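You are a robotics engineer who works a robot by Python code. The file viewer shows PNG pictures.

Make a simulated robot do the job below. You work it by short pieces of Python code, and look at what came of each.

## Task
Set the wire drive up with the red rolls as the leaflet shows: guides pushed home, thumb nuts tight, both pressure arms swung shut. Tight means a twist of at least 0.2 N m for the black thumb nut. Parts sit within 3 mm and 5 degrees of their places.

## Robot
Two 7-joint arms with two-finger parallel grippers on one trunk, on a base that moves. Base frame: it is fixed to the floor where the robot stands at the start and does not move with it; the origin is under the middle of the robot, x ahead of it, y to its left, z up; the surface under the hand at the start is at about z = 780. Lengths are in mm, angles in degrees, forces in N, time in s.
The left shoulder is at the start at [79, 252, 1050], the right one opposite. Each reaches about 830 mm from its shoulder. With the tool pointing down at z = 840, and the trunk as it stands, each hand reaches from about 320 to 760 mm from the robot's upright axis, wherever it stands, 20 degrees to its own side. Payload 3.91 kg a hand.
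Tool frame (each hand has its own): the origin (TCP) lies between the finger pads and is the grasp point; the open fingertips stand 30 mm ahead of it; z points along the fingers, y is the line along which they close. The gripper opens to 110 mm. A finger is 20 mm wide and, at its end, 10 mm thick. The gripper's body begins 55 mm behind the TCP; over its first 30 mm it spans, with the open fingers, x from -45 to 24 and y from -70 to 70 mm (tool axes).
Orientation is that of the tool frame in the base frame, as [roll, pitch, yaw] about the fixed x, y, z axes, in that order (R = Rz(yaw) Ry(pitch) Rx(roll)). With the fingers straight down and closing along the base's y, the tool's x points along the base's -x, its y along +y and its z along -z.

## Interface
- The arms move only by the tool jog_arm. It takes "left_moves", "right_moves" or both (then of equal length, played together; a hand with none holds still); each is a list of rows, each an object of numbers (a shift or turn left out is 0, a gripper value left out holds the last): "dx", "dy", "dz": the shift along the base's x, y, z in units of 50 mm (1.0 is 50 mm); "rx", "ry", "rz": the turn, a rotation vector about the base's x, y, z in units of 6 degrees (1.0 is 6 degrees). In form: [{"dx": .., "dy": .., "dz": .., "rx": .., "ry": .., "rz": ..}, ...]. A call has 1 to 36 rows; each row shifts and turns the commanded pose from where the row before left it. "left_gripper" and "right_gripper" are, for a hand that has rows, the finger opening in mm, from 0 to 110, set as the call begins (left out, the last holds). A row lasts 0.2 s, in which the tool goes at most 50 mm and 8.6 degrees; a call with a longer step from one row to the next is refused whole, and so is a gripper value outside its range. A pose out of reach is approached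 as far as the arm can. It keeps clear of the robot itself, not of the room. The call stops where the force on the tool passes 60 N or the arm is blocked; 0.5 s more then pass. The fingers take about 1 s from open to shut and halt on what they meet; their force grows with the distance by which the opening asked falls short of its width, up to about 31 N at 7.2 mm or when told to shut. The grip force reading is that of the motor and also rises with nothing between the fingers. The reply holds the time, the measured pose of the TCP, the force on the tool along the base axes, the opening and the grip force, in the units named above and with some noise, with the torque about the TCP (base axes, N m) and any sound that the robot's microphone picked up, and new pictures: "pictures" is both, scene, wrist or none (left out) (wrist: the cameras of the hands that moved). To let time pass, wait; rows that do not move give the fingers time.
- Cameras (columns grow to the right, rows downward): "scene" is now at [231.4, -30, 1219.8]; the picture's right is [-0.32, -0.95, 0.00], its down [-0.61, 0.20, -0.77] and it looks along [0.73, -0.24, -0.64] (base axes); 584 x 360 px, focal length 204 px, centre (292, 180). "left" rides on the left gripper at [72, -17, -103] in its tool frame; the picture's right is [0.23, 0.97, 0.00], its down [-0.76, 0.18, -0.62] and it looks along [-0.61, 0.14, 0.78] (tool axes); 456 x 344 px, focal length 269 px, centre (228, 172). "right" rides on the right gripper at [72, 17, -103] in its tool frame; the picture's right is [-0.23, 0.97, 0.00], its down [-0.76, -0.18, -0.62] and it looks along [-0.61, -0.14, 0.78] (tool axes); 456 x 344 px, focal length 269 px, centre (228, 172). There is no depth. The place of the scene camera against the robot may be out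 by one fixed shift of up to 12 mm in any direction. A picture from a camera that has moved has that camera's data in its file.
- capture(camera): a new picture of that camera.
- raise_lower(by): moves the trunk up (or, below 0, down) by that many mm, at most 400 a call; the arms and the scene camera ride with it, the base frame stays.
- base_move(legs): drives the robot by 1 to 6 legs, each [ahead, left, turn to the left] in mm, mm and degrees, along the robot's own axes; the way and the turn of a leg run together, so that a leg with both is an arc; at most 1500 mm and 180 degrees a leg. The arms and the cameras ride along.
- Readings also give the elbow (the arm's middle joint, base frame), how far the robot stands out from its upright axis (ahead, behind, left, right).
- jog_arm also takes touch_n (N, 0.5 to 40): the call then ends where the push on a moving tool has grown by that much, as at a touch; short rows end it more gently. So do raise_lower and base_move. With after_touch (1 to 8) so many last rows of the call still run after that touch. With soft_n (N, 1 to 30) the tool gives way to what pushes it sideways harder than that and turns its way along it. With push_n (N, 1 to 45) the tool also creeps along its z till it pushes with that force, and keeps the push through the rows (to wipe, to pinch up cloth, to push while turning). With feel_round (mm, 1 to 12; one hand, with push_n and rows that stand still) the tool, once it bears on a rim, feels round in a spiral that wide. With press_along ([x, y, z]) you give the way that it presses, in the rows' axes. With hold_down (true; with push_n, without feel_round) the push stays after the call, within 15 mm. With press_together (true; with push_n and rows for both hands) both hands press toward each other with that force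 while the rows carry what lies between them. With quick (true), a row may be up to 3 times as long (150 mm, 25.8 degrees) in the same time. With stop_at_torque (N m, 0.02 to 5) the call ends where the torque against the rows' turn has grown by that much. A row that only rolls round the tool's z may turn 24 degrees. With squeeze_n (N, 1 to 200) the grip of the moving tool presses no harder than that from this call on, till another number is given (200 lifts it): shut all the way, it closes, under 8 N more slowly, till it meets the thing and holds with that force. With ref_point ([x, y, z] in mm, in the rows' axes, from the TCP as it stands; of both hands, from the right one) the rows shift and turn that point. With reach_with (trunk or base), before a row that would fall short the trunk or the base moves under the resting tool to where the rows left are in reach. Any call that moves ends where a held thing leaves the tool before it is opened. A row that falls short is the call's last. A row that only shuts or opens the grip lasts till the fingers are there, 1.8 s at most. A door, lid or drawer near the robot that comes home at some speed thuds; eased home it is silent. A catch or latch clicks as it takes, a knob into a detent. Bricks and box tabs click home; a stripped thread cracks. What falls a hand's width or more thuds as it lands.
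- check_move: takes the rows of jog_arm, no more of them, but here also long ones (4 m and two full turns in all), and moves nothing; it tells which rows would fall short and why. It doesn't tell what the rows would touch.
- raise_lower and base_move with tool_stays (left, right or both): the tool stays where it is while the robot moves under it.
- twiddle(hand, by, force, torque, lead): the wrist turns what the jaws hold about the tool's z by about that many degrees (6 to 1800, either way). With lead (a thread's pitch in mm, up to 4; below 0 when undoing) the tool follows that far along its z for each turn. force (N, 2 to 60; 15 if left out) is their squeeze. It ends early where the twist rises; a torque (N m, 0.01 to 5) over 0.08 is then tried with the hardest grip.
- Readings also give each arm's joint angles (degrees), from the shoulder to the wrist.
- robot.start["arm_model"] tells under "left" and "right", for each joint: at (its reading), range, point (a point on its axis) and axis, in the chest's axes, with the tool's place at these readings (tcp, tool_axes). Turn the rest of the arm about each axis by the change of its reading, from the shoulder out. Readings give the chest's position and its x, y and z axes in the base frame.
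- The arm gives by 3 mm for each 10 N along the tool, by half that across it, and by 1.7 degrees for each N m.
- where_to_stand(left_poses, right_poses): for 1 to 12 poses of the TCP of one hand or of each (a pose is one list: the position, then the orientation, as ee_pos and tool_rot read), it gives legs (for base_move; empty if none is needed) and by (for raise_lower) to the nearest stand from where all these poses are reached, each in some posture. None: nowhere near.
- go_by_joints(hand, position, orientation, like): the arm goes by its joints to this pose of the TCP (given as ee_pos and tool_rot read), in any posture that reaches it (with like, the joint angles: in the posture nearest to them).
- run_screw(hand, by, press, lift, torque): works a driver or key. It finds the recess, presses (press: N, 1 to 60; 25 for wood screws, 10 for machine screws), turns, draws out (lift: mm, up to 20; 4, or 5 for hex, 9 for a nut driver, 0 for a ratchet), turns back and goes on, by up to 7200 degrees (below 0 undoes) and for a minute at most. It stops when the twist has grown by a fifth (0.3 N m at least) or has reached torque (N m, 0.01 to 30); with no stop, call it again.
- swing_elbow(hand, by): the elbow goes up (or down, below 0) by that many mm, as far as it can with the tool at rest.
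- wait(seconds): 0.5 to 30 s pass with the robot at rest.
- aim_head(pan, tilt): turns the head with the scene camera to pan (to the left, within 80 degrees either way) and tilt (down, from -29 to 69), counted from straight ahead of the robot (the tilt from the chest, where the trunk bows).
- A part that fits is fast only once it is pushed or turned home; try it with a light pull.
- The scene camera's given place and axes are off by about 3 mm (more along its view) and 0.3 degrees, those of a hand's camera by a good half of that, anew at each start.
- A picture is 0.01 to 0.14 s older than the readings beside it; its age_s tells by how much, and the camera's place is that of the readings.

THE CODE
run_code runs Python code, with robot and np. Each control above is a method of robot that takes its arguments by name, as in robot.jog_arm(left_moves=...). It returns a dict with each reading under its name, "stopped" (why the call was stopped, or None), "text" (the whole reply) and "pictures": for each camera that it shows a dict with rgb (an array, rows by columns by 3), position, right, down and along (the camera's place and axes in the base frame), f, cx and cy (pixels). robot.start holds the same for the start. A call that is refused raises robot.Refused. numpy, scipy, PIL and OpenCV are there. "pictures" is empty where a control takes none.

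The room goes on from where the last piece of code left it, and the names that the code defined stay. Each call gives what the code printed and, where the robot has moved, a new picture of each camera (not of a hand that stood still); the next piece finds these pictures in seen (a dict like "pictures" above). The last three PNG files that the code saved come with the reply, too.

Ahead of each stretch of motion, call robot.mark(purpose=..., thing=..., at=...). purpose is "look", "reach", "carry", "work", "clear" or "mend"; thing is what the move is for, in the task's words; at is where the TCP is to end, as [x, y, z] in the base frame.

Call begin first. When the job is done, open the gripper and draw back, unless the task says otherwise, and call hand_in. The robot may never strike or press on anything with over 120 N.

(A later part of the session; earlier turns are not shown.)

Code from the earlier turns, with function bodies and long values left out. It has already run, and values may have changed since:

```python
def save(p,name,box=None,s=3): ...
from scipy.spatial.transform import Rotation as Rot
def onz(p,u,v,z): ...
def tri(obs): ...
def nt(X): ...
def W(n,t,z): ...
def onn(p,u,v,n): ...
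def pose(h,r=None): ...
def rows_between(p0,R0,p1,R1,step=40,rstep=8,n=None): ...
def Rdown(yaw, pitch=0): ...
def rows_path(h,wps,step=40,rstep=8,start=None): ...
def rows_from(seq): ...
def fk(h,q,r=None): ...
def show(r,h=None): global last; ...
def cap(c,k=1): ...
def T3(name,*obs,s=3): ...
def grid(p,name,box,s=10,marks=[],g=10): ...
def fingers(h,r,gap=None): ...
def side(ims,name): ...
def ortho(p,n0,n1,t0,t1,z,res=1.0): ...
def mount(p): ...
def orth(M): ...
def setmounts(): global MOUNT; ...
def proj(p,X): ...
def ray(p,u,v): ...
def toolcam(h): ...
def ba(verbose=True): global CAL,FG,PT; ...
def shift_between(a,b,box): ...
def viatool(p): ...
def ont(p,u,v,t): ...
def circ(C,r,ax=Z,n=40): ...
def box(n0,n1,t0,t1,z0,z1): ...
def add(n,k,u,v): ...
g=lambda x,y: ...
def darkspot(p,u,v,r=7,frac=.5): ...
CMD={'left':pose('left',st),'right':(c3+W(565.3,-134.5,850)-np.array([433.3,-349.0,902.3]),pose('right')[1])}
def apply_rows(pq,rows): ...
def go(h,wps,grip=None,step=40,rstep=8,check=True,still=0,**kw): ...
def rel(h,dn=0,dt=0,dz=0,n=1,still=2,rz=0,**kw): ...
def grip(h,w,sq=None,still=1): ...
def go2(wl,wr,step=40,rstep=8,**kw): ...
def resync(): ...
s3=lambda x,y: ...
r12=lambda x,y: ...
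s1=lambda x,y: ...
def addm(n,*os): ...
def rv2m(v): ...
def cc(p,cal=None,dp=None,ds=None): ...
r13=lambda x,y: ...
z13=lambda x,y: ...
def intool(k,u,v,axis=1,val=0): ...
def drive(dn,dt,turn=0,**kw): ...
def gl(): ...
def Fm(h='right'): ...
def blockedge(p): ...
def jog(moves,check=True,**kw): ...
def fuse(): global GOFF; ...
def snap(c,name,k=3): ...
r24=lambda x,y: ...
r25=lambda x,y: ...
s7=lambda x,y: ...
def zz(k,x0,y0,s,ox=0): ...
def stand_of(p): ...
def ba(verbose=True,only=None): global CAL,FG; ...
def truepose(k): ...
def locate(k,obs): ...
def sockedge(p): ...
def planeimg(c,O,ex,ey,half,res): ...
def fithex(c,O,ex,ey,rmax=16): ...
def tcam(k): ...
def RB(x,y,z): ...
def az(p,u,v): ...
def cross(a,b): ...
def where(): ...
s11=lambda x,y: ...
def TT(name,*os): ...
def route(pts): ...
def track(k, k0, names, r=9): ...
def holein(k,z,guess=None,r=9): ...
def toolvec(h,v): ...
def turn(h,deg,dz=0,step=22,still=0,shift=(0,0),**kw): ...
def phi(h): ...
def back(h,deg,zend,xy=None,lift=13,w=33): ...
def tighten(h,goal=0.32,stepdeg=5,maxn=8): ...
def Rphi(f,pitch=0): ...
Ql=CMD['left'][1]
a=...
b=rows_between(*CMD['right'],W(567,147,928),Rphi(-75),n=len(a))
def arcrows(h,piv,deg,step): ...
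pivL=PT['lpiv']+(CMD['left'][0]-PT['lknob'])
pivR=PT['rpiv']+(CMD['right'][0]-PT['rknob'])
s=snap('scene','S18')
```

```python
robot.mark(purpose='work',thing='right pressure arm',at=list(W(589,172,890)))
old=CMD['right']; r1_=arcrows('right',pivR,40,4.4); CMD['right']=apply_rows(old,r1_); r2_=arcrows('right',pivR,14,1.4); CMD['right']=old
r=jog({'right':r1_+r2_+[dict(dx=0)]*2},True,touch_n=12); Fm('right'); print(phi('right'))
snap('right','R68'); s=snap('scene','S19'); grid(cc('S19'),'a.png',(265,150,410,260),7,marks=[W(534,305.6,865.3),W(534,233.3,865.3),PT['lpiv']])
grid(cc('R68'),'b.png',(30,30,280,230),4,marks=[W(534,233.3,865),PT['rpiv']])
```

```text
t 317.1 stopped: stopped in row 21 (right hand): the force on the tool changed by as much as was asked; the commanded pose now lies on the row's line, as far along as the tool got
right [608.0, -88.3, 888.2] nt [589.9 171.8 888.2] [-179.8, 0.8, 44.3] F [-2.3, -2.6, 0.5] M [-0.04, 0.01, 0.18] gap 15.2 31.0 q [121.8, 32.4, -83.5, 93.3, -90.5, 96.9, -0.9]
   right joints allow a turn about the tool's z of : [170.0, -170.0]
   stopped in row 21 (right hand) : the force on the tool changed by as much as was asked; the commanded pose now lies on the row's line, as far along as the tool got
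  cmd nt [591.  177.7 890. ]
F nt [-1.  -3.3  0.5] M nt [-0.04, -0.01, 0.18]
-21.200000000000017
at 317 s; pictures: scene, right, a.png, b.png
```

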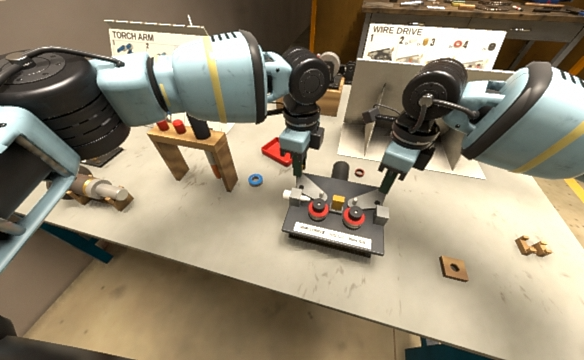

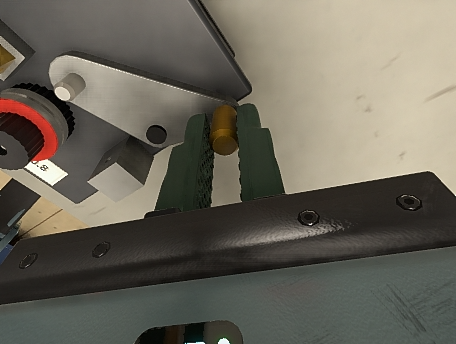

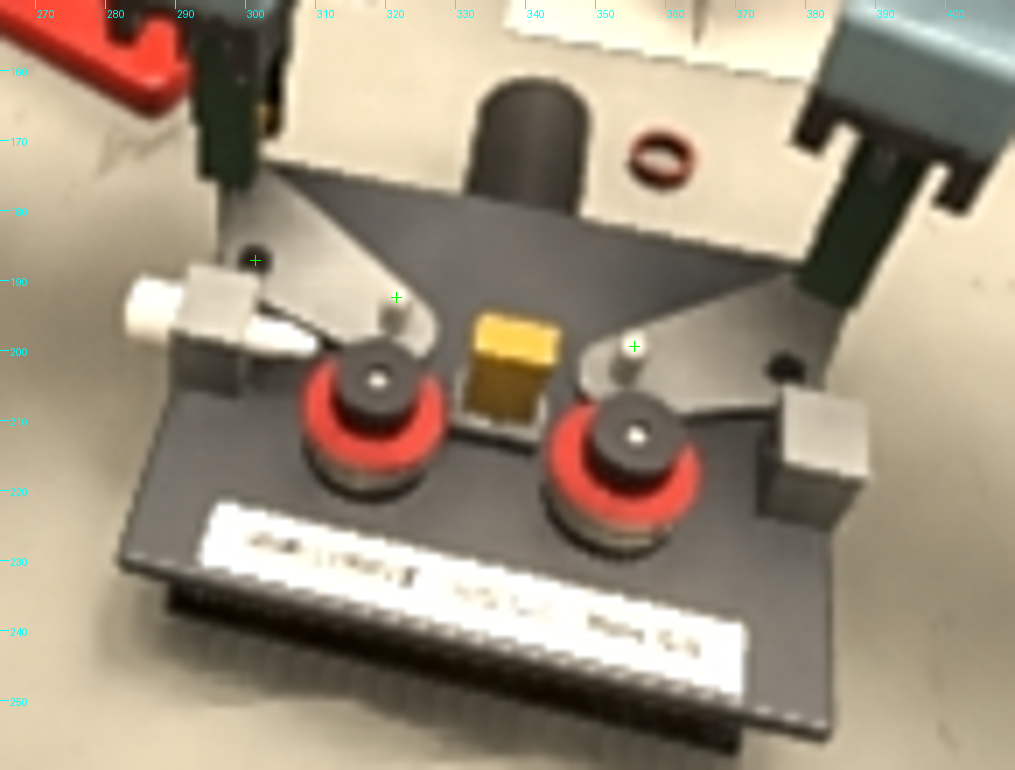

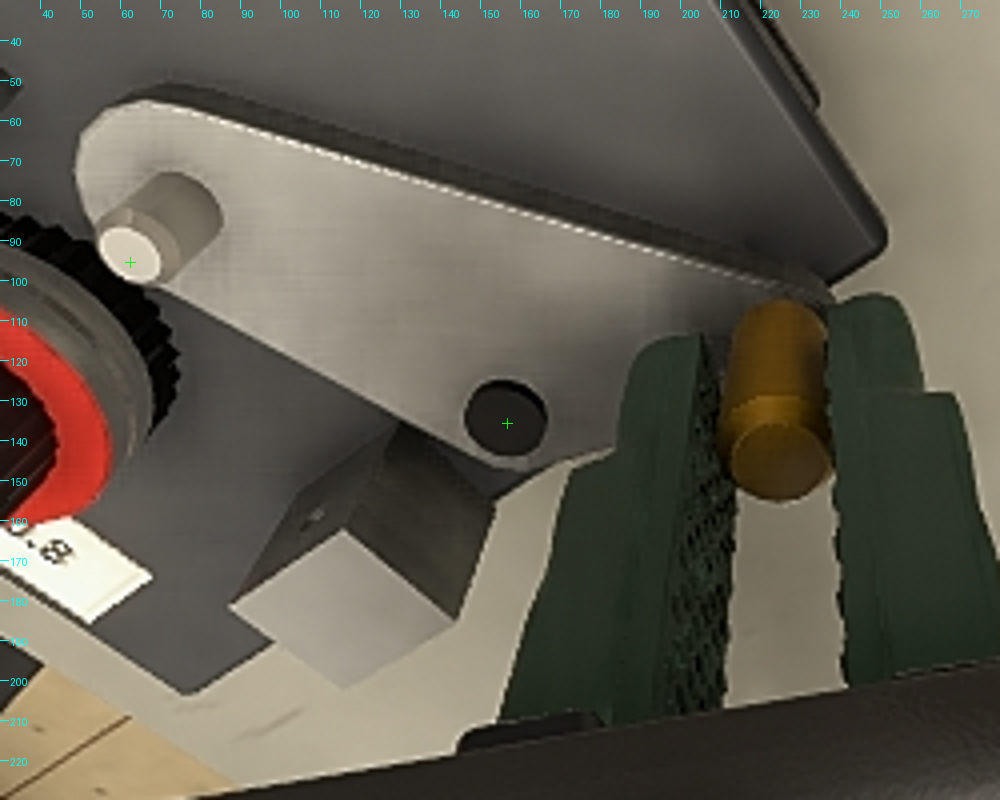

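```python
CMD['right']=(W(589.8,173,888.5),Rphi(-21.2)); CMD['left']=(W(589.5,368,888.5),Rphi(-6.5))
robot.mark(purpose='clear',thing='pressure arms',at=list(W(590,173,935)))
z=dict(dx=0)
r=jog({'left':[z,z,dict(dz=.4),dict(dz=.6)],'right':[z,z,dict(dz=.4),dict(dz=.6)]},True,left_gripper=34,right_gripper=34)
snap('right','R69'); snap('left','L20'); s=snap('scene','S20')
grid(cc('S20'),'a.png',(265,150,410,260),7,marks=[W(534,305.6,865.3),W(534,233.3,865.3),PT['lpiv']])
grid(cc('R69'),'b.png',(30,0,280,200),4,marks=[W(534,233.3,865),PT['rpiv']])
print(proj(cc('S20'),PT['grey1']))
def P6(P,Q): return [*map(float,P),*map(float,Q.as_euler('xyz',degrees=True))]
print(robot.where_to_stand(left_poses=[P6(W(865,394.6,815),Rphi(-30)),P6(W(865,394.6,880),Rphi(-30)),P6(W(534,305.6,888),Rphi(-90)),P6(W(534,305.6,950),Rphi(-90))])['text'])
print(robot.check_move(left_moves=rows_path('left',[(W(865,394.6,815),Rphi(-30))],400,80,CMD['left']))['text'])
```

```text
t 318.6 stopped: None
left [688.2, 94.9, 936.2] nt [586.9 371.7 936.2] [-179.1, 0.3, 58.7] F [0.1, -0.4, 0.5] M [-0.01, 0.0, 0.01] gap 34.7 0.1 q [134.4, 13.5, -94.2, 75.9, 102.0, -91.7, -41.6]
right [606.7, -89.9, 937.5] nt [589.4 169.8 937.5] [-179.8, 0.9, 44.0] F [-0.5, -0.2, -0.5] M [-0.03, -0.01, -0.01] gap 34.5 0.0 q [125.9, 31.9, -80.9, 92.1, -86.9, 101.5, -0.8]
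   left joints allow a turn about the tool's z of : [130.0, -220.0]
   right joints allow a turn about the tool's z of : [170.0, -170.0]
  cmd nt [589.5 368.  938.5]
  cmd nt [589.8 173.  938.5]
[614.  360.3]
legs: [[225.0, 0.0, 0.0], [0.0, 0.0, -15.0]]
by: 0.0
left hand would fall short: row 1 (row 1: the arm is stretched; short by 181.0 mm and 14.0 degrees; no clear posture reaches the last pose from here; it does with the base 200.0 mm ahead and 0.0 to the left and the trunk moved by -150.0; with reach_with the robot looks for a place from which the rows are in reach)
at 319 s; pictures: scene, right, left, a.png, b.png
```

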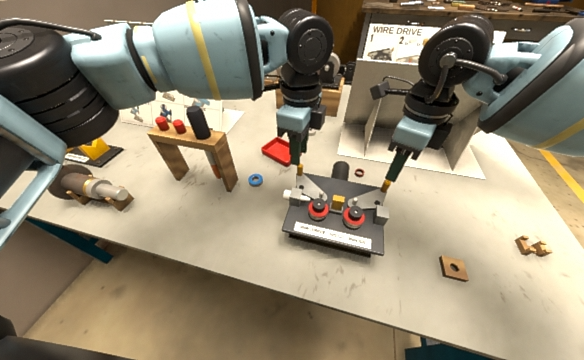

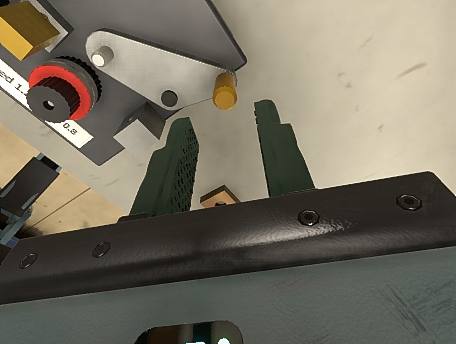

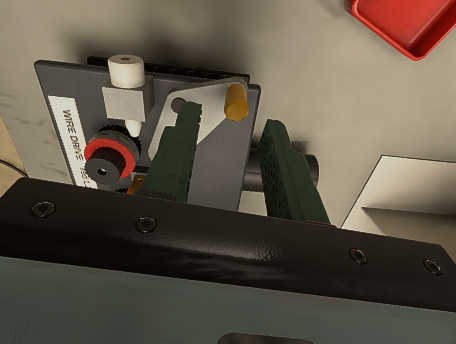

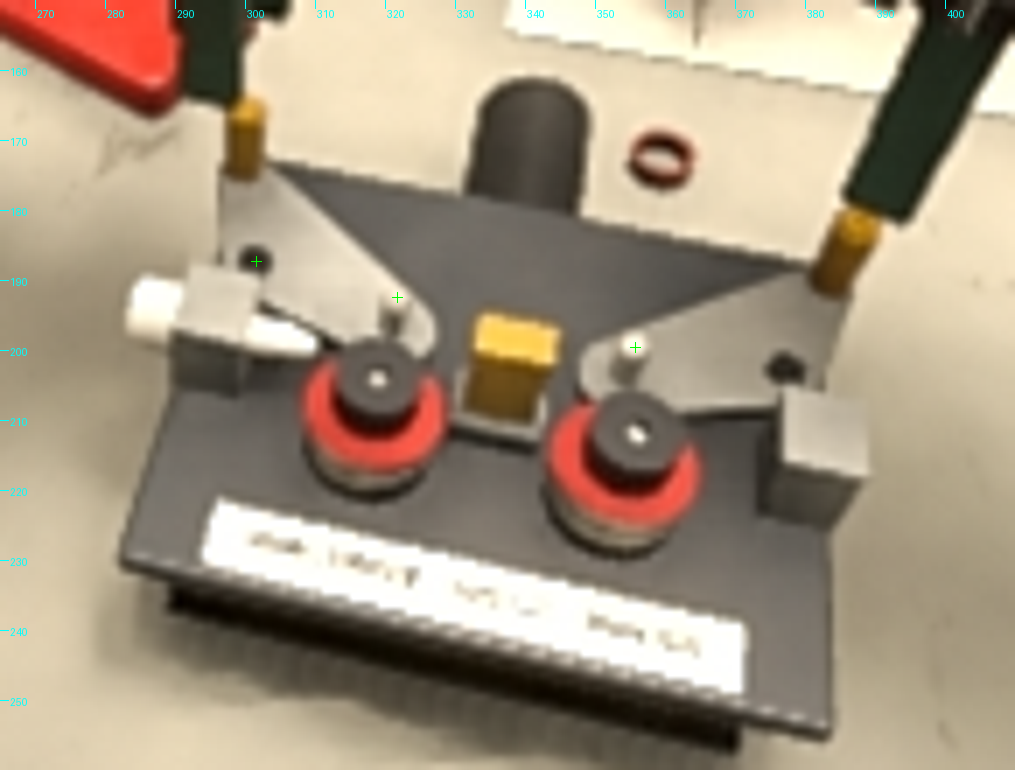

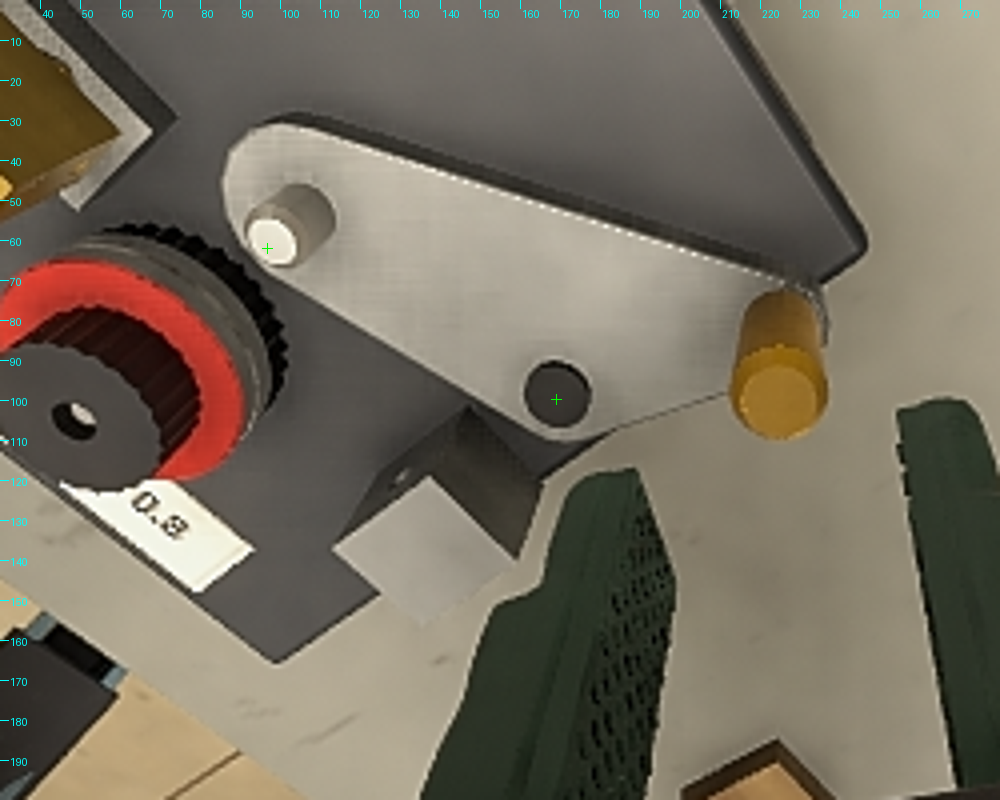

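```python
robot.mark(purpose='reach',thing='grey pressure roll (first)',at=list(W(385,-179.5,815)))
b=rows_path('right',[(W(540,70,940),Rphi(-45)),(W(420,-130,905),Rphi(-90)),(W(385,-179.5,858),Rphi(-100))],42,8,CMD['right'])
a=rows_between(*CMD['left'],W(640,440,945),Rphi(0),n=5); a+=[z]*(len(b)-len(a))
r=jog({'left':a,'right':b},True,left_gripper=58,right_gripper=58)
snap('right','R70'); grid(cc('R70'),'a.png',(130,30,330,190),5,marks=[PT['grey1'],circ(PT['grey1'],20)])
```

```text
t 321.2 stopped: None
left [765.3, 138.2, 943.5] nt [639.1 443.1 943.5] [-178.9, 0.7, 65.5] F [-0.1, -0.3, 0.2] M [-0.01, 0.02, 0.0] gap 58.4 0.1 q [134.5, 15.2, -95.7, 61.9, 102.3, -93.3, -50.5]
right [275.7, -322.4, 860.7] nt [ 384.6 -179.   860.7] [-179.8, 0.7, -34.5] F [-0.3, 0.7, -0.9] M [-0.03, 0.03, 0.0] gap 58.3 0.1 q [117.7, 106.5, -85.6, 130.8, -88.7, 88.9, 41.4]
   left joints allow a turn about the tool's z of : [120.0, -240.0]
   right joints allow a turn about the tool's z of : [130.0, -210.0]
  cmd nt [640. 440. 945.]
  cmd nt [ 385.  -179.5  858. ]
at 321 s; pictures: scene, right, left, a.png
```

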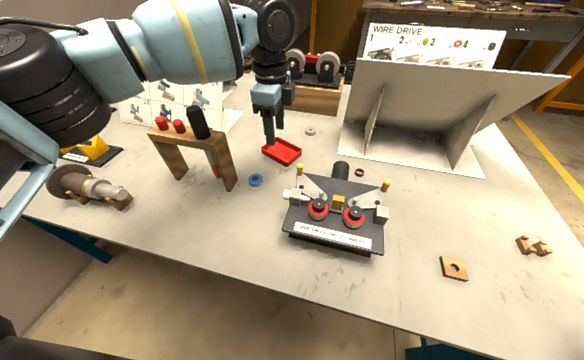

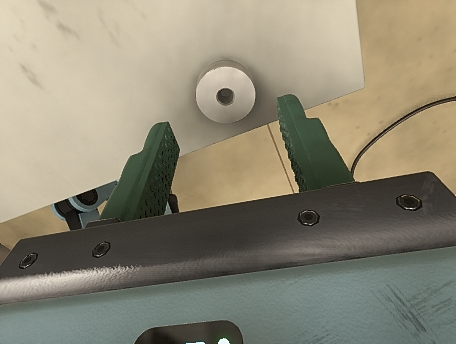

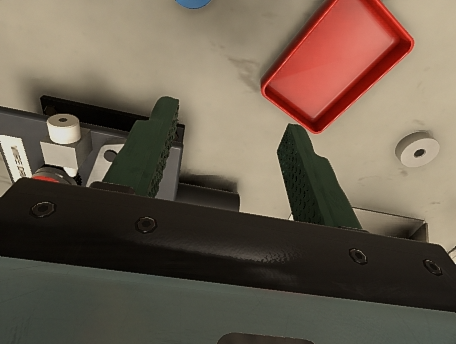

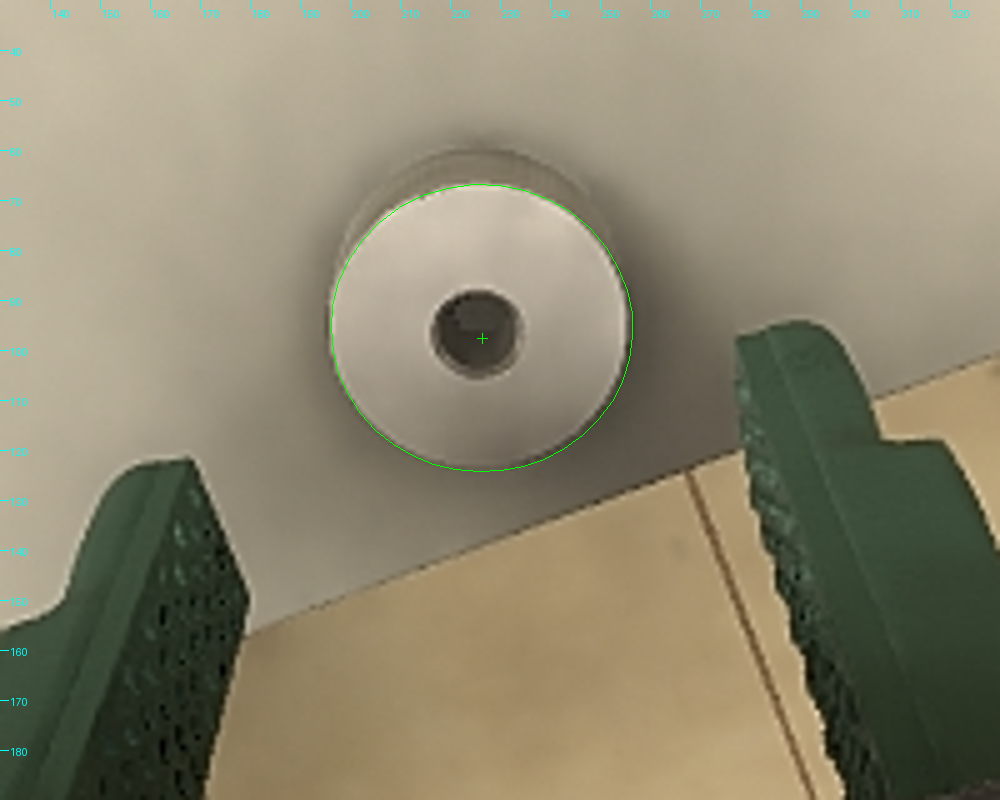

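```python
CMD['right']=(W(385,-179.3,859.5),pose('right')[1]); CMD['left']=(W(639.5,442,944),pose('left')[1])
r=go('right',[(W(386,-179.3,828),Rphi(-100)),(W(386,-179.3,815.5),Rphi(-100))],grip=52,step=16,touch_n=6)
snap('right','R71'); grid(cc('R71'),'a.png',(130,50,330,210),5,marks=[PT['grey1'],circ(PT['grey1'],20)])
hh=holein('R71',pose('right')[0][2]-794,r=13); print(hh,toolvec('right',hh))
```

```text
t 323.4 stopped: None
right [275.8, -323.4, 813.8] nt [ 385.1 -179.9  813.8] [179.9, 0.2, -34.6] F [-0.8, -0.4, 0.5] M [-0.03, -0.03, 0.0] gap 52.3 0.0 q [113.0, 105.7, -91.0, 130.3, -94.8, 80.4, 42.1]
   right joints allow a turn about the tool's z of : [130.0, -210.0]
  cmd nt [ 386.  -179.3  815.5]
[-0.5 -0.3 19.8] [-0.4  0.4 -0. ]
at 323 s; pictures: scene, right, a.png
```

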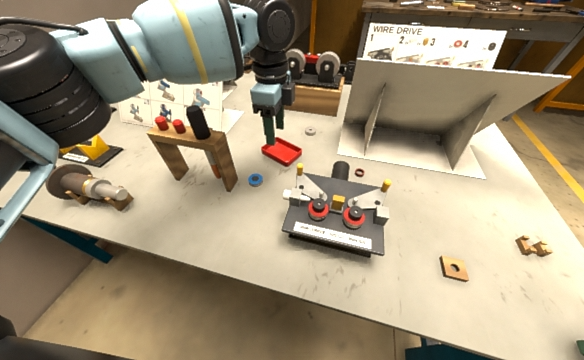

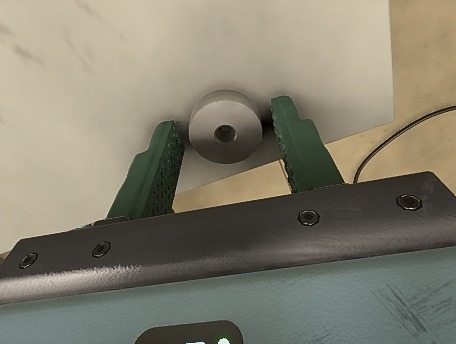

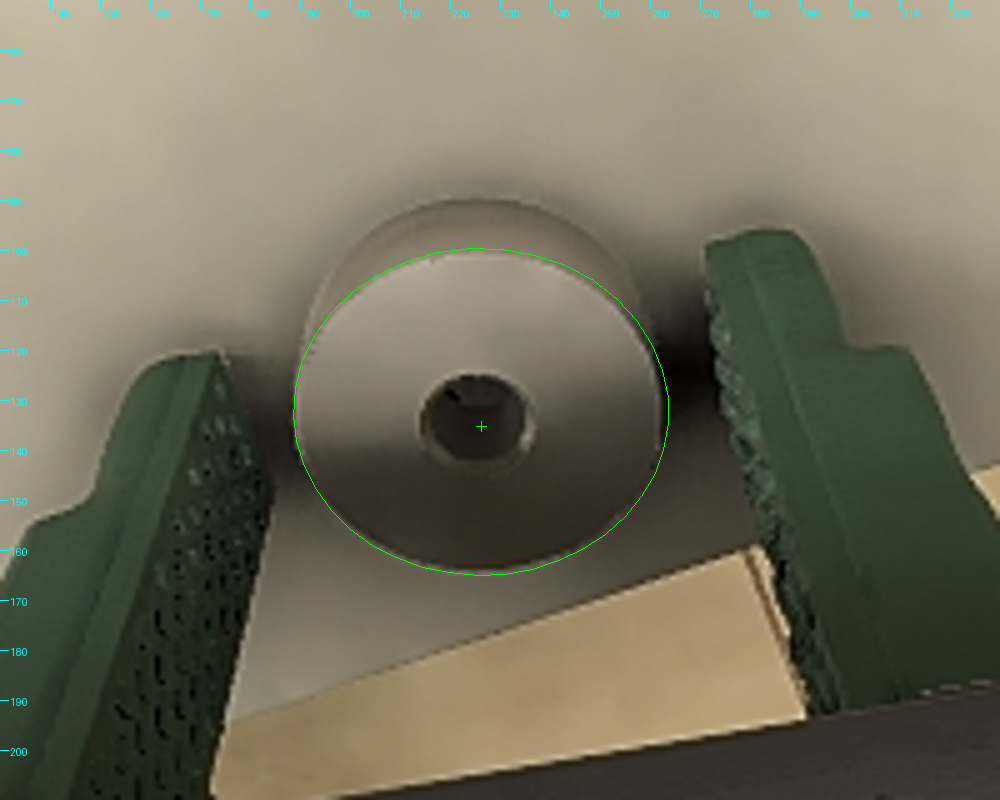

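```python
grip('right',0); snap('right','R72')
robot.mark(purpose='carry',thing='grey pressure roll (first)',at=list(W(534.4,233.2,886)))
r=go('right',[(W(388,-175,850),None),(W(420,-100,915),None),(W(480,50,950),None),(W(534.6,233.2,955),None)],step=42,still=1)
snap('right','R73')
PT['rpinS']=W(534.4,233.2,865.2); PT['lpinS']=W(533.8,305.6,865.3)
grid(cc('R73'),'a.png',(80,20,340,190),4,marks=[PT['rpinS'],PT['lpinS'],PT['rpiv'],PT['x1'],PT['x2'],PT['x3'],PT['x4']])
```

```text
t 324.2 stopped: None
right [275.8, -323.4, 813.7] nt [ 385.1 -179.9  813.7] [179.9, 0.2, -34.6] F [0.5, -0.2, 0.5] M [-0.03, -0.02, 0.04] gap 39.1 30.8 q [113.0, 105.7, -91.0, 130.3, -94.8, 80.3, 42.1]
   left_mean force : [0.0, -0.04, 0.26]
   right_mean force : [-0.11, -0.26, 0.13]
   right joints allow a turn about the tool's z of : [130.0, -210.0]
  cmd nt [ 386.  -179.3  815.5]
t 327.4 stopped: None
right [583.7, -8.6, 954.4] nt [534.7 234.2 954.4] [-180.0, 0.2, -34.7] F [-0.2, -0.6, -1.6] M [0.0, -0.04, 0.01] gap 39.1 31.1 q [128.3, 25.2, -80.9, 97.9, -83.4, 100.6, 90.8]
   right joints allow a turn about the tool's z of : [80.0, -260.0]
  cmd nt [534.6 233.2 955. ]
at 327 s; pictures: scene, right, a.png
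```

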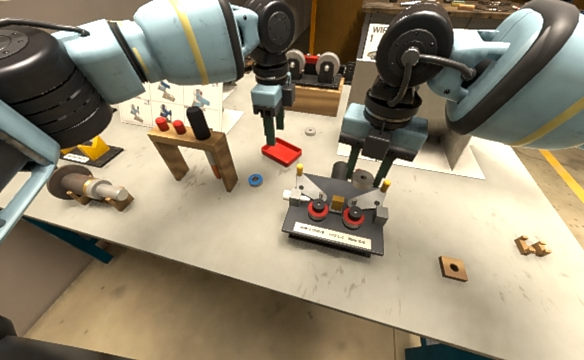

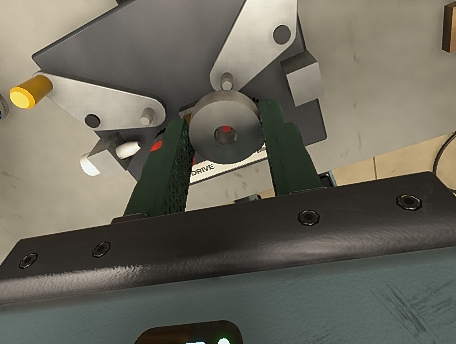

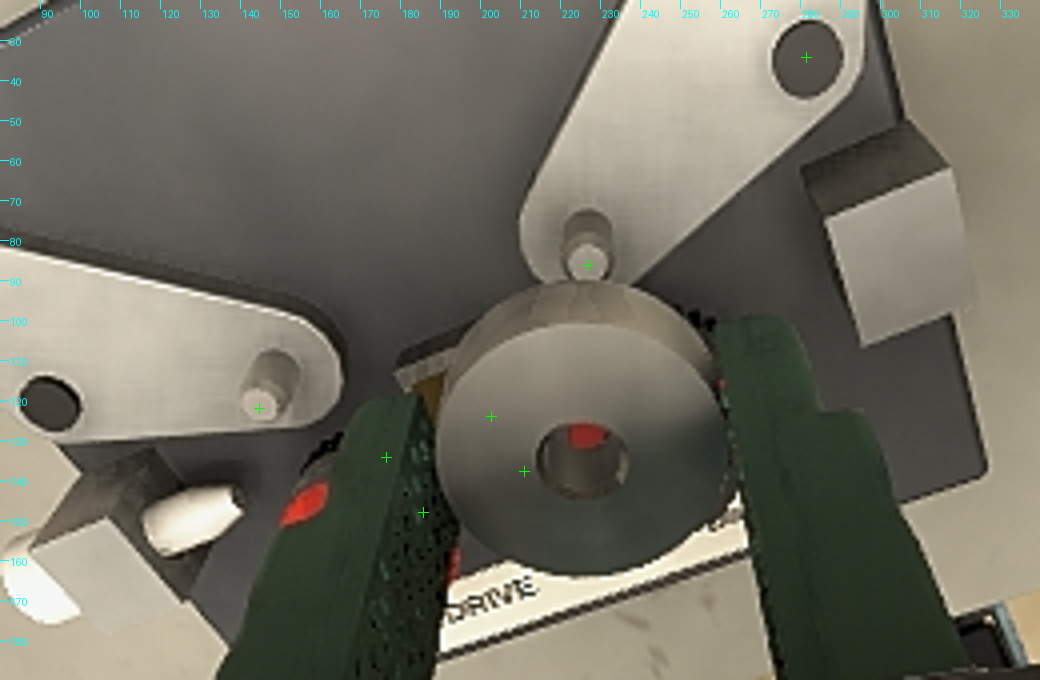

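```python
P,Q=locate('R73',{'rpiv':('R73',281.9,34.8),'lpiv':('R73',92.6,120.6)})
c=cc('R73'); PT['rpinS']=onz(c,227,85.5,865.2); PT['lpinS']=onz(c,144.8,120.9,865.3); print(nt(PT['rpinS']),nt(PT['lpinS']))
for n_,uv_,z_ in (('y1',(286.3,74.2),869.5),('y2',(317.4,61.8),869.5),('y3',(295.5,106.5),869.5)):
    PT[n_]=onz(c,*uv_,z_); print(n_,nt(PT[n_]))
GH=intool('R73',225.6,134.9,2,20.3); print(GH)
t=tcam('R73'); grid(t,'a.png',(170,60,280,180),8,marks=[circ(GH,20),circ(GH,6),circ(GH+[0,0,14],20)])
print('hole',nt(P+Q.apply([GH[0],GH[1],34.3])))
```

```text
true [535.7 234.1 955.2] [-180.     0.2  -34.7] res [-0.  -0.2 -0.   0.3]
[535.1 233.3 865.2] [534.8 305.5 865.3]
y1 [527.4 191.2 869.5]
y2 [527.1 169.5 869.5]
y3 [501.  191.4 869.5]
[-0.6  0.1 20.3]
hole [534.9 234.1 920.9]
at 327 s; pictures: a.png
```

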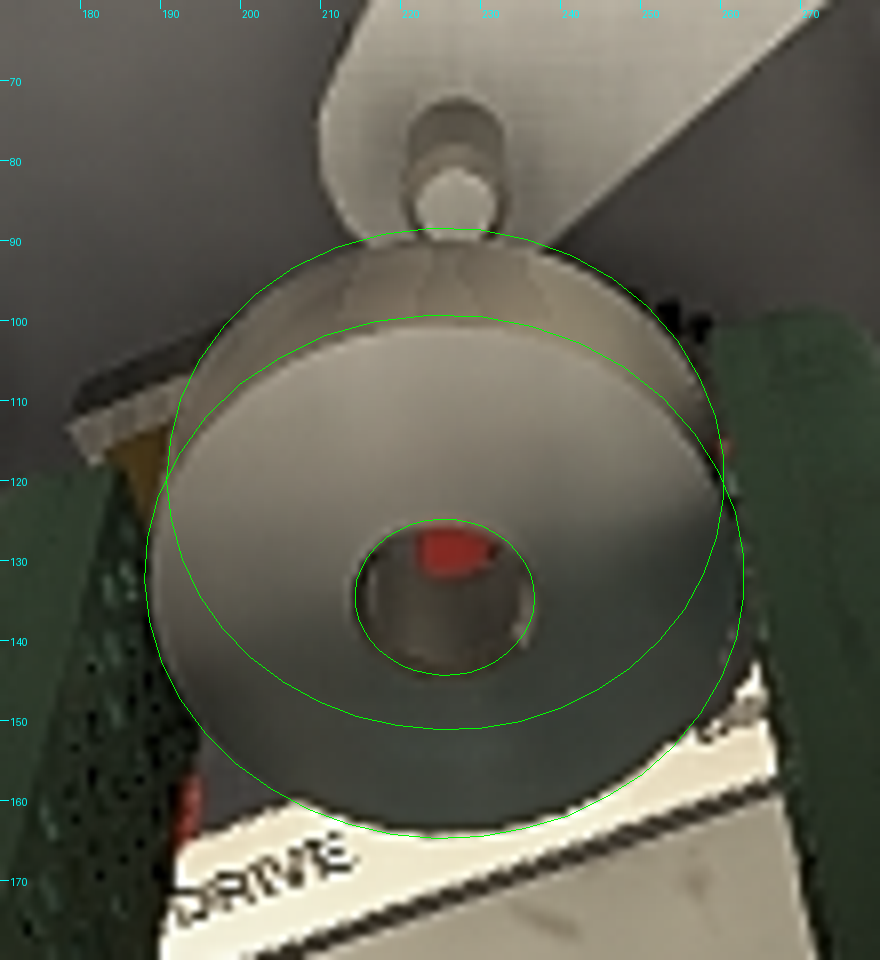

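```python
r=go('right',[(W(534.9,232.7,904),None)],step=18,still=1)
snap('right','R74'); P,Q=track('R74','R73',['rpiv','lpiv','lpinS','y1','y2','y3'],r=8)
print('hole',nt(P+Q.apply([-0.7,0.1,34.3])),'pin',nt(PT['rpinS']))
grid(cc('R74'),'a.png',(40,20,380,200),3,marks=[PT[k] for k in ['rpinS','rpiv','lpiv','lpinS','y1','y2','y3']])
```

```text
t 328.4 stopped: None
right [583.1, -12.0, 901.6] nt [535.6 230.9 901.6] [179.9, 0.2, -34.6] F [0.3, 0.1, -1.7] M [-0.01, 0.03, -0.01] gap 39.1 31.0 q [123.3, 26.6, -83.6, 100.3, -88.3, 96.5, 90.9]
   right joints allow a turn about the tool's z of : [80.0, -260.0]
  cmd nt [534.9 232.7 904. ]
['rpiv', 'lpiv', 'y1', 'y3']
true [536.  230.8 902. ] [179.9   0.2 -34.6] res [ 0.4  0.3 -0.1  0.2 -0.3 -0.2 -0.  -0.3]
hole [535.2 230.8 867.7] pin [535.1 233.3 865.2]
at 328 s; pictures: scene, right, a.png
```

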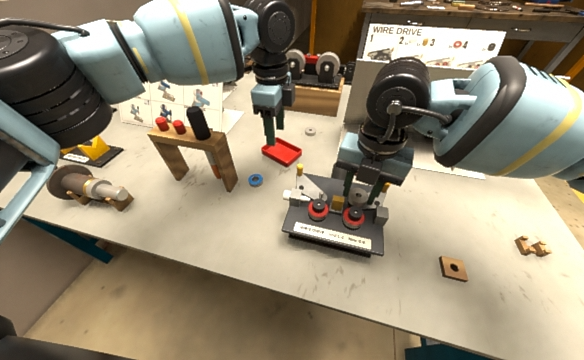

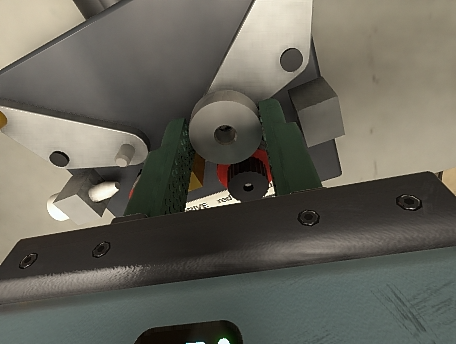

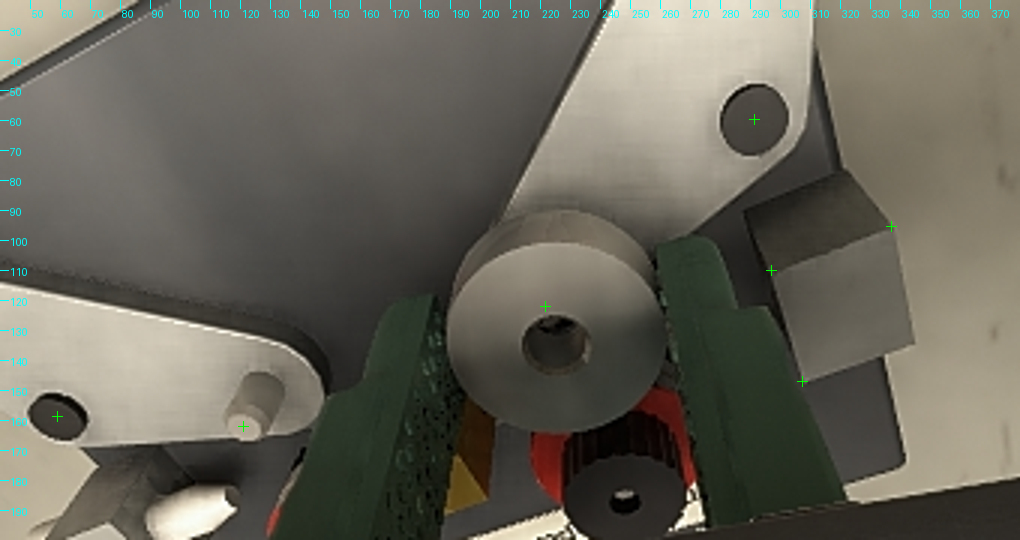

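```python
r=rel('right',0,1.9,0,n=1,still=1)
snap('right','R75'); P,Q=track('R75','R74',['rpiv','lpiv','lpinS','y1','y2','y3'],r=8)
print('hole',nt(P+Q.apply([-0.7,0.1,34.3])),'pin',nt(PT['rpinS']))
```

```text
t 329.0 stopped: None
right [585.2, -10.2, 901.9] nt [536.7 233.4 901.9] [179.9, 0.2, -34.6] F [0.4, 0.2, -1.4] M [0.01, -0.01, -0.02] gap 39.1 30.6 q [123.4, 26.2, -83.6, 100.1, -88.2, 96.5, 91.1]
   right joints allow a turn about the tool's z of : [80.0, -260.0]
  cmd nt [534.9 234.6 904. ]
['rpiv', 'lpiv', 'lpinS', 'y1', 'y2', 'y3']
true [535.2 233.4 902.8] [179.9   0.2 -34.6] res [-0.   0.   0.1  0.1  0.1  0.  -0.   0.1  0.1 -0.2 -0.1  0. ]
hole [534.4 233.4 868.5] pin [535.1 233.3 865.2]
at 329 s; pictures: scene
```

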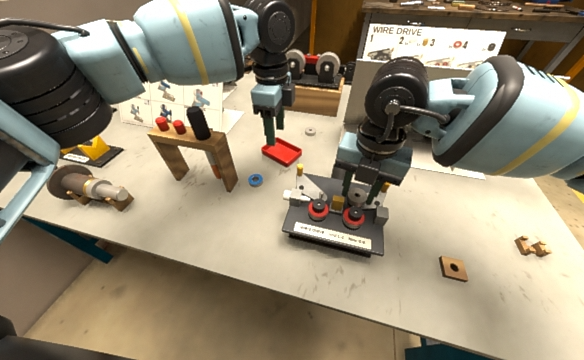

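```python
r=go('right',[(W(535.4,234.6,902),None),(W(535.4,234.6,884),None)],step=2,touch_n=7,still=1); Fm()
snap('right','R76'); P,Q=track('R76','R75',['rpiv','lpiv','lpinS','y1','y2','y3'],r=8)
print('hole',nt(P+Q.apply([-0.7,0.1,34.3])),'pin',nt(PT['rpinS']))
grid(cc('R76'),'a.png',(40,20,380,200),3,marks=[PT[k] for k in ['rpinS','rpiv','lpiv','lpinS','y1','y2','y3']])
```

```text
t 331.6 stopped: None
right [584.3, -10.4, 884.5] nt [536.  232.8 884.5] [179.9, 0.2, -34.6] F [0.1, 0.5, 1.9] M [-0.01, 0.05, 0.0] gap 39.1 31.0 q [122.8, 26.5, -85.8, 100.4, -89.2, 94.2, 91.0]
   right joints allow a turn about the tool's z of : [80.0, -260.0]
  cmd nt [535.4 234.6 884. ]
F nt [-0.1  0.5  1.9] M nt [-0.03, 0.04, 0.0]
['rpiv', 'lpiv', 'lpinS', 'y1', 'y2', 'y3']
true [535.5 233.  884.8] [179.9   0.2 -34.6] res [ 0.2  0.4  0.1 -0.1 -0.2  0.2  0.1  0.  -0.  -0.5 -0.2  0.1]
hole [534.7 233.  850.5] pin [535.1 233.3 865.2]
at 332 s; pictures: scene, right, a.png
```

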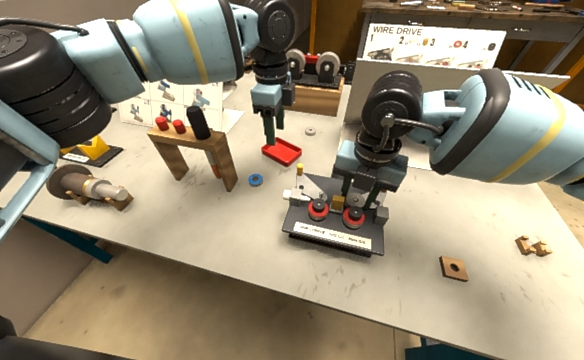

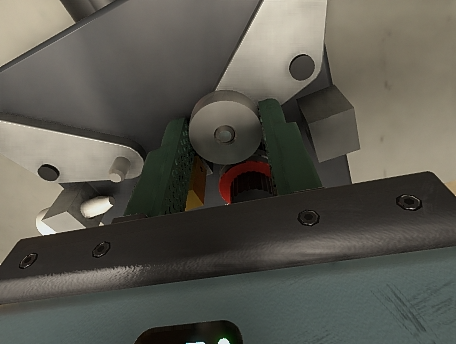

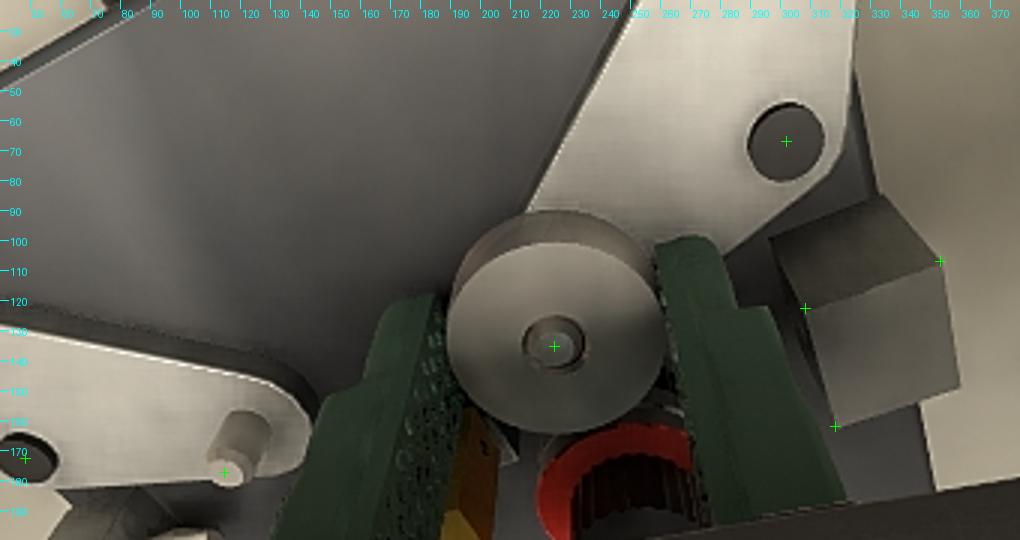

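```python
robot.mark(purpose='work',thing='grey pressure roll (first)',at=list(W(535.5,233,884)))
r=rel('right',0,0,-6.5,n=5,still=2); Fm()
snap('right','R77'); P,Q=track('R77','R76',['rpiv','lpiv','lpinS','y1','y2','y3'],r=8)
grid(cc('R77'),'a.png',(160,70,300,190),7)
```

```text
t 333.1 stopped: None
right [584.3, -10.4, 884.5] nt [536.  232.8 884.5] [179.9, 0.0, -34.7] F [-2.1, -2.2, 16.4] M [-0.1, 0.08, 0.0] gap 39.1 30.3 q [122.8, 26.4, -85.7, 100.3, -89.4, 94.3, 91.1]
   left_mean force : [0.1, -0.14, -0.02]
   right_mean force : [-1.51, -4.25, 16.94]
   right joints allow a turn about the tool's z of : [80.0, -260.0]
  cmd nt [535.4 234.6 877.5]
F nt [ 0.4 -4.5 16.9] M nt [-0.12, 0.03, 0.0]
['rpiv', 'lpiv', 'lpinS', 'y1', 'y2', 'y3']
true [535.6 233.1 884.8] [179.9   0.  -34.7] res [ 0.  -0.1  0.   0.1  0.1  0.   0.   0.1 -0.1 -0.1 -0.   0. ]
at 333 s; pictures: scene, a.png
```

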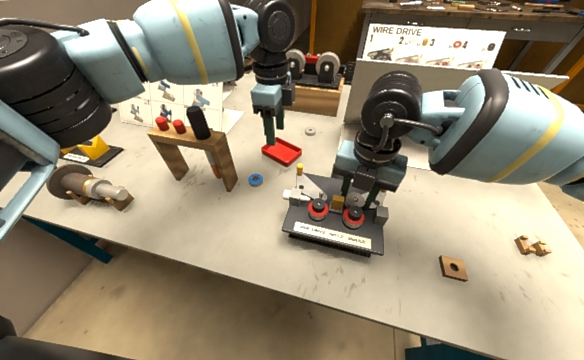

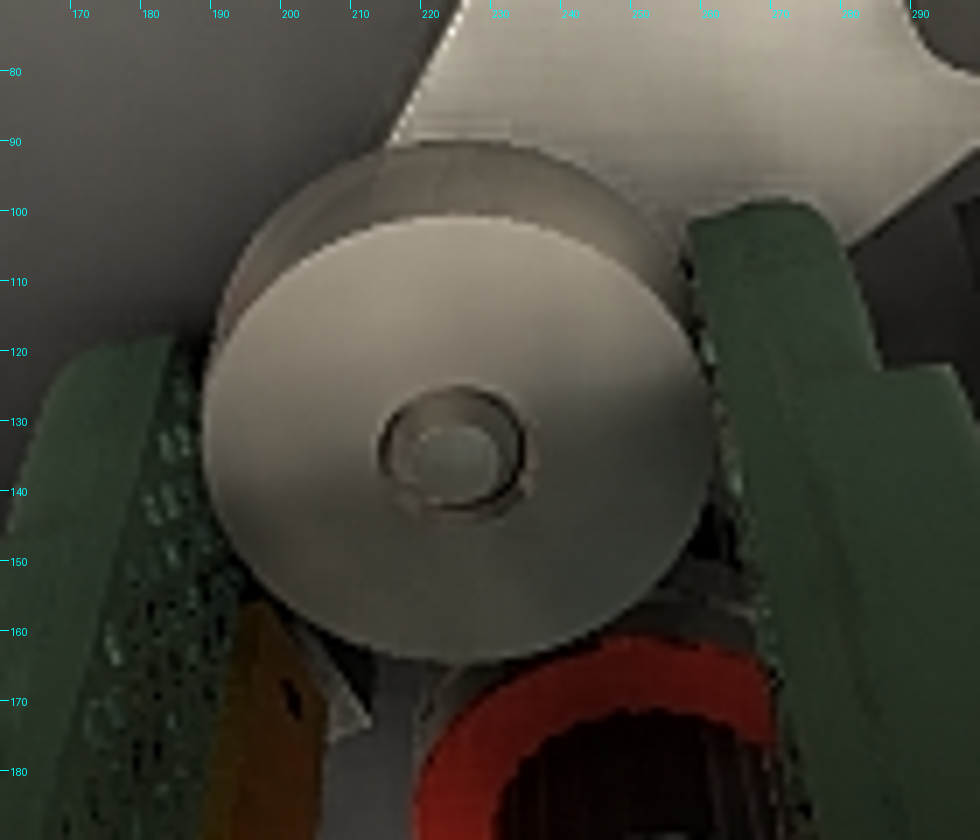

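```python
r=rel('right',0,-0.8,9.7,n=3,still=2); Fm()
snap('right','R78'); P,Q=track('R78','R76',['rpiv','lpiv','lpinS','y1','y2','y3'],r=8)
grid(cc('R78'),'a.png',(160,70,300,190),7)
```

```text
t 334.2 stopped: None
right [585.4, -11.4, 884.7] nt [537.4 232.4 884.7] [-179.9, 0.3, -34.6] F [0.7, 3.2, -1.8] M [0.05, -0.03, 0.01] gap 39.1 31.1 q [122.8, 26.6, -85.5, 100.5, -89.0, 94.3, 90.9]
   left_mean force : [0.38, -0.2, 0.19]
   right_mean force : [0.83, 2.61, -1.94]
   right joints allow a turn about the tool's z of : [80.0, -260.0]
  cmd nt [535.4 233.8 887.2]
F nt [-0.3  2.7 -1.9] M nt [0.06, -0.01, 0.01]
['rpiv', 'lpiv', 'lpinS', 'y1', 'y2', 'y3']
true [535.7 232.9 885.9] [-179.9    0.3  -34.6] res [-0.2 -0.   0.2 -0.  -0.2 -0.   0.2 -0.1  0.1  0.2 -0.   0.1]
at 334 s; pictures: scene, a.png
```

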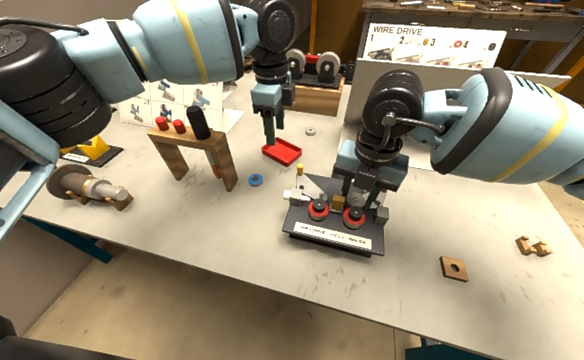

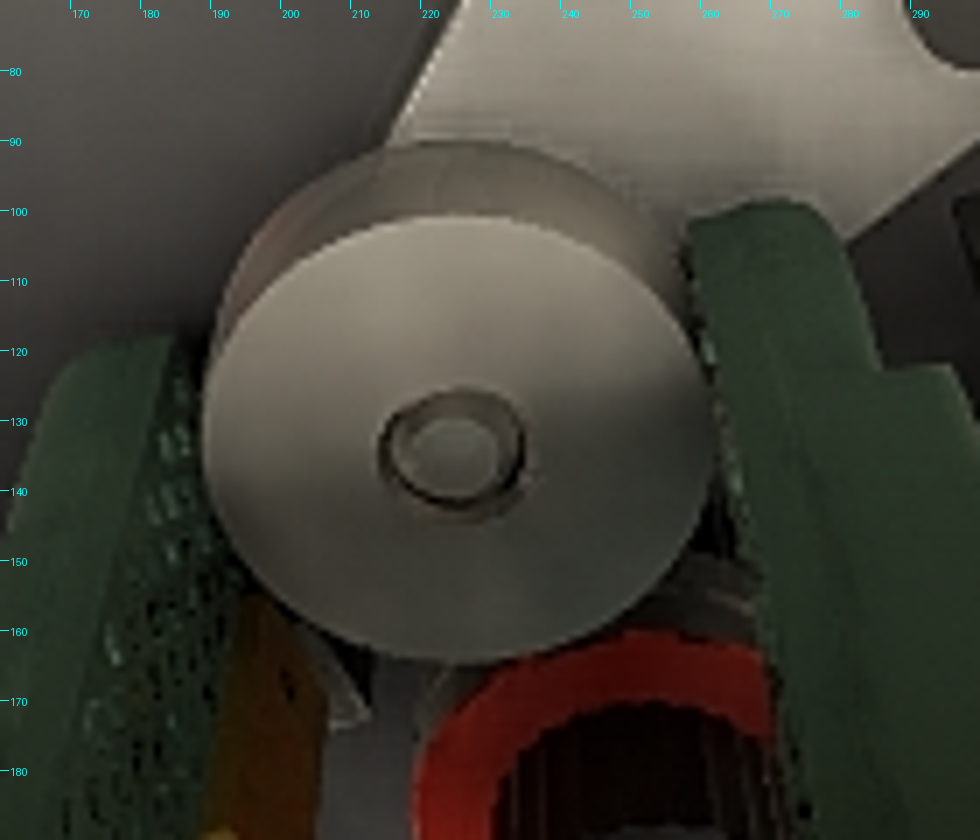

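```python
r=rel('right',0,0.5,-4.2,n=2,still=0); Fm()
robot.mark(purpose='clear',thing='grey pressure roll (first)',at=list(W(440,30,960)))
rows=[z,z]+rows_path('right',[(W(535.6,234,897),None),(W(535,233,930),None),(W(515,180,955),None),(W(440,30,960),None)],36,8,CMD['right'])
r=jog({'right':rows},True,right_gripper=46)
s=snap('scene','S21'); grid(cc('S21'),'a.png',(265,150,410,260),7,marks=[PT['lpinS'],PT['rpinS']])
```

```text
t 334.9 stopped: None
right [583.9, -10.9, 884.9] nt [535.8 232.2 884.9] [180.0, 0.1, -34.5] F [0.5, 2.6, 3.9] M [-0.01, 0.0, 0.02] gap 39.1 30.8 q [122.7, 26.6, -85.6, 100.4, -89.3, 94.3, 90.9]
   right joints allow a turn about the tool's z of : [80.0, -260.0]
  cmd nt [535.4 234.3 883. ]
F nt [-0.6  2.6  3.9] M nt [-0.01, -0.0, 0.02]
t 338.1 stopped: None
right [412.3, -155.0, 954.9] nt [439.5  29.9 954.9] [179.9, 0.1, -34.5] F [-0.1, 0.5, 0.3] M [0.03, 0.0, 0.05] gap 46.1 0.1 q [126.9, 65.5, -75.0, 131.1, -76.1, 102.9, 84.4]
   right joints allow a turn about the tool's z of : [90.0, -260.0]
  cmd nt [440.  30. 960.]
at 338 s; pictures: scene, right, a.png
```

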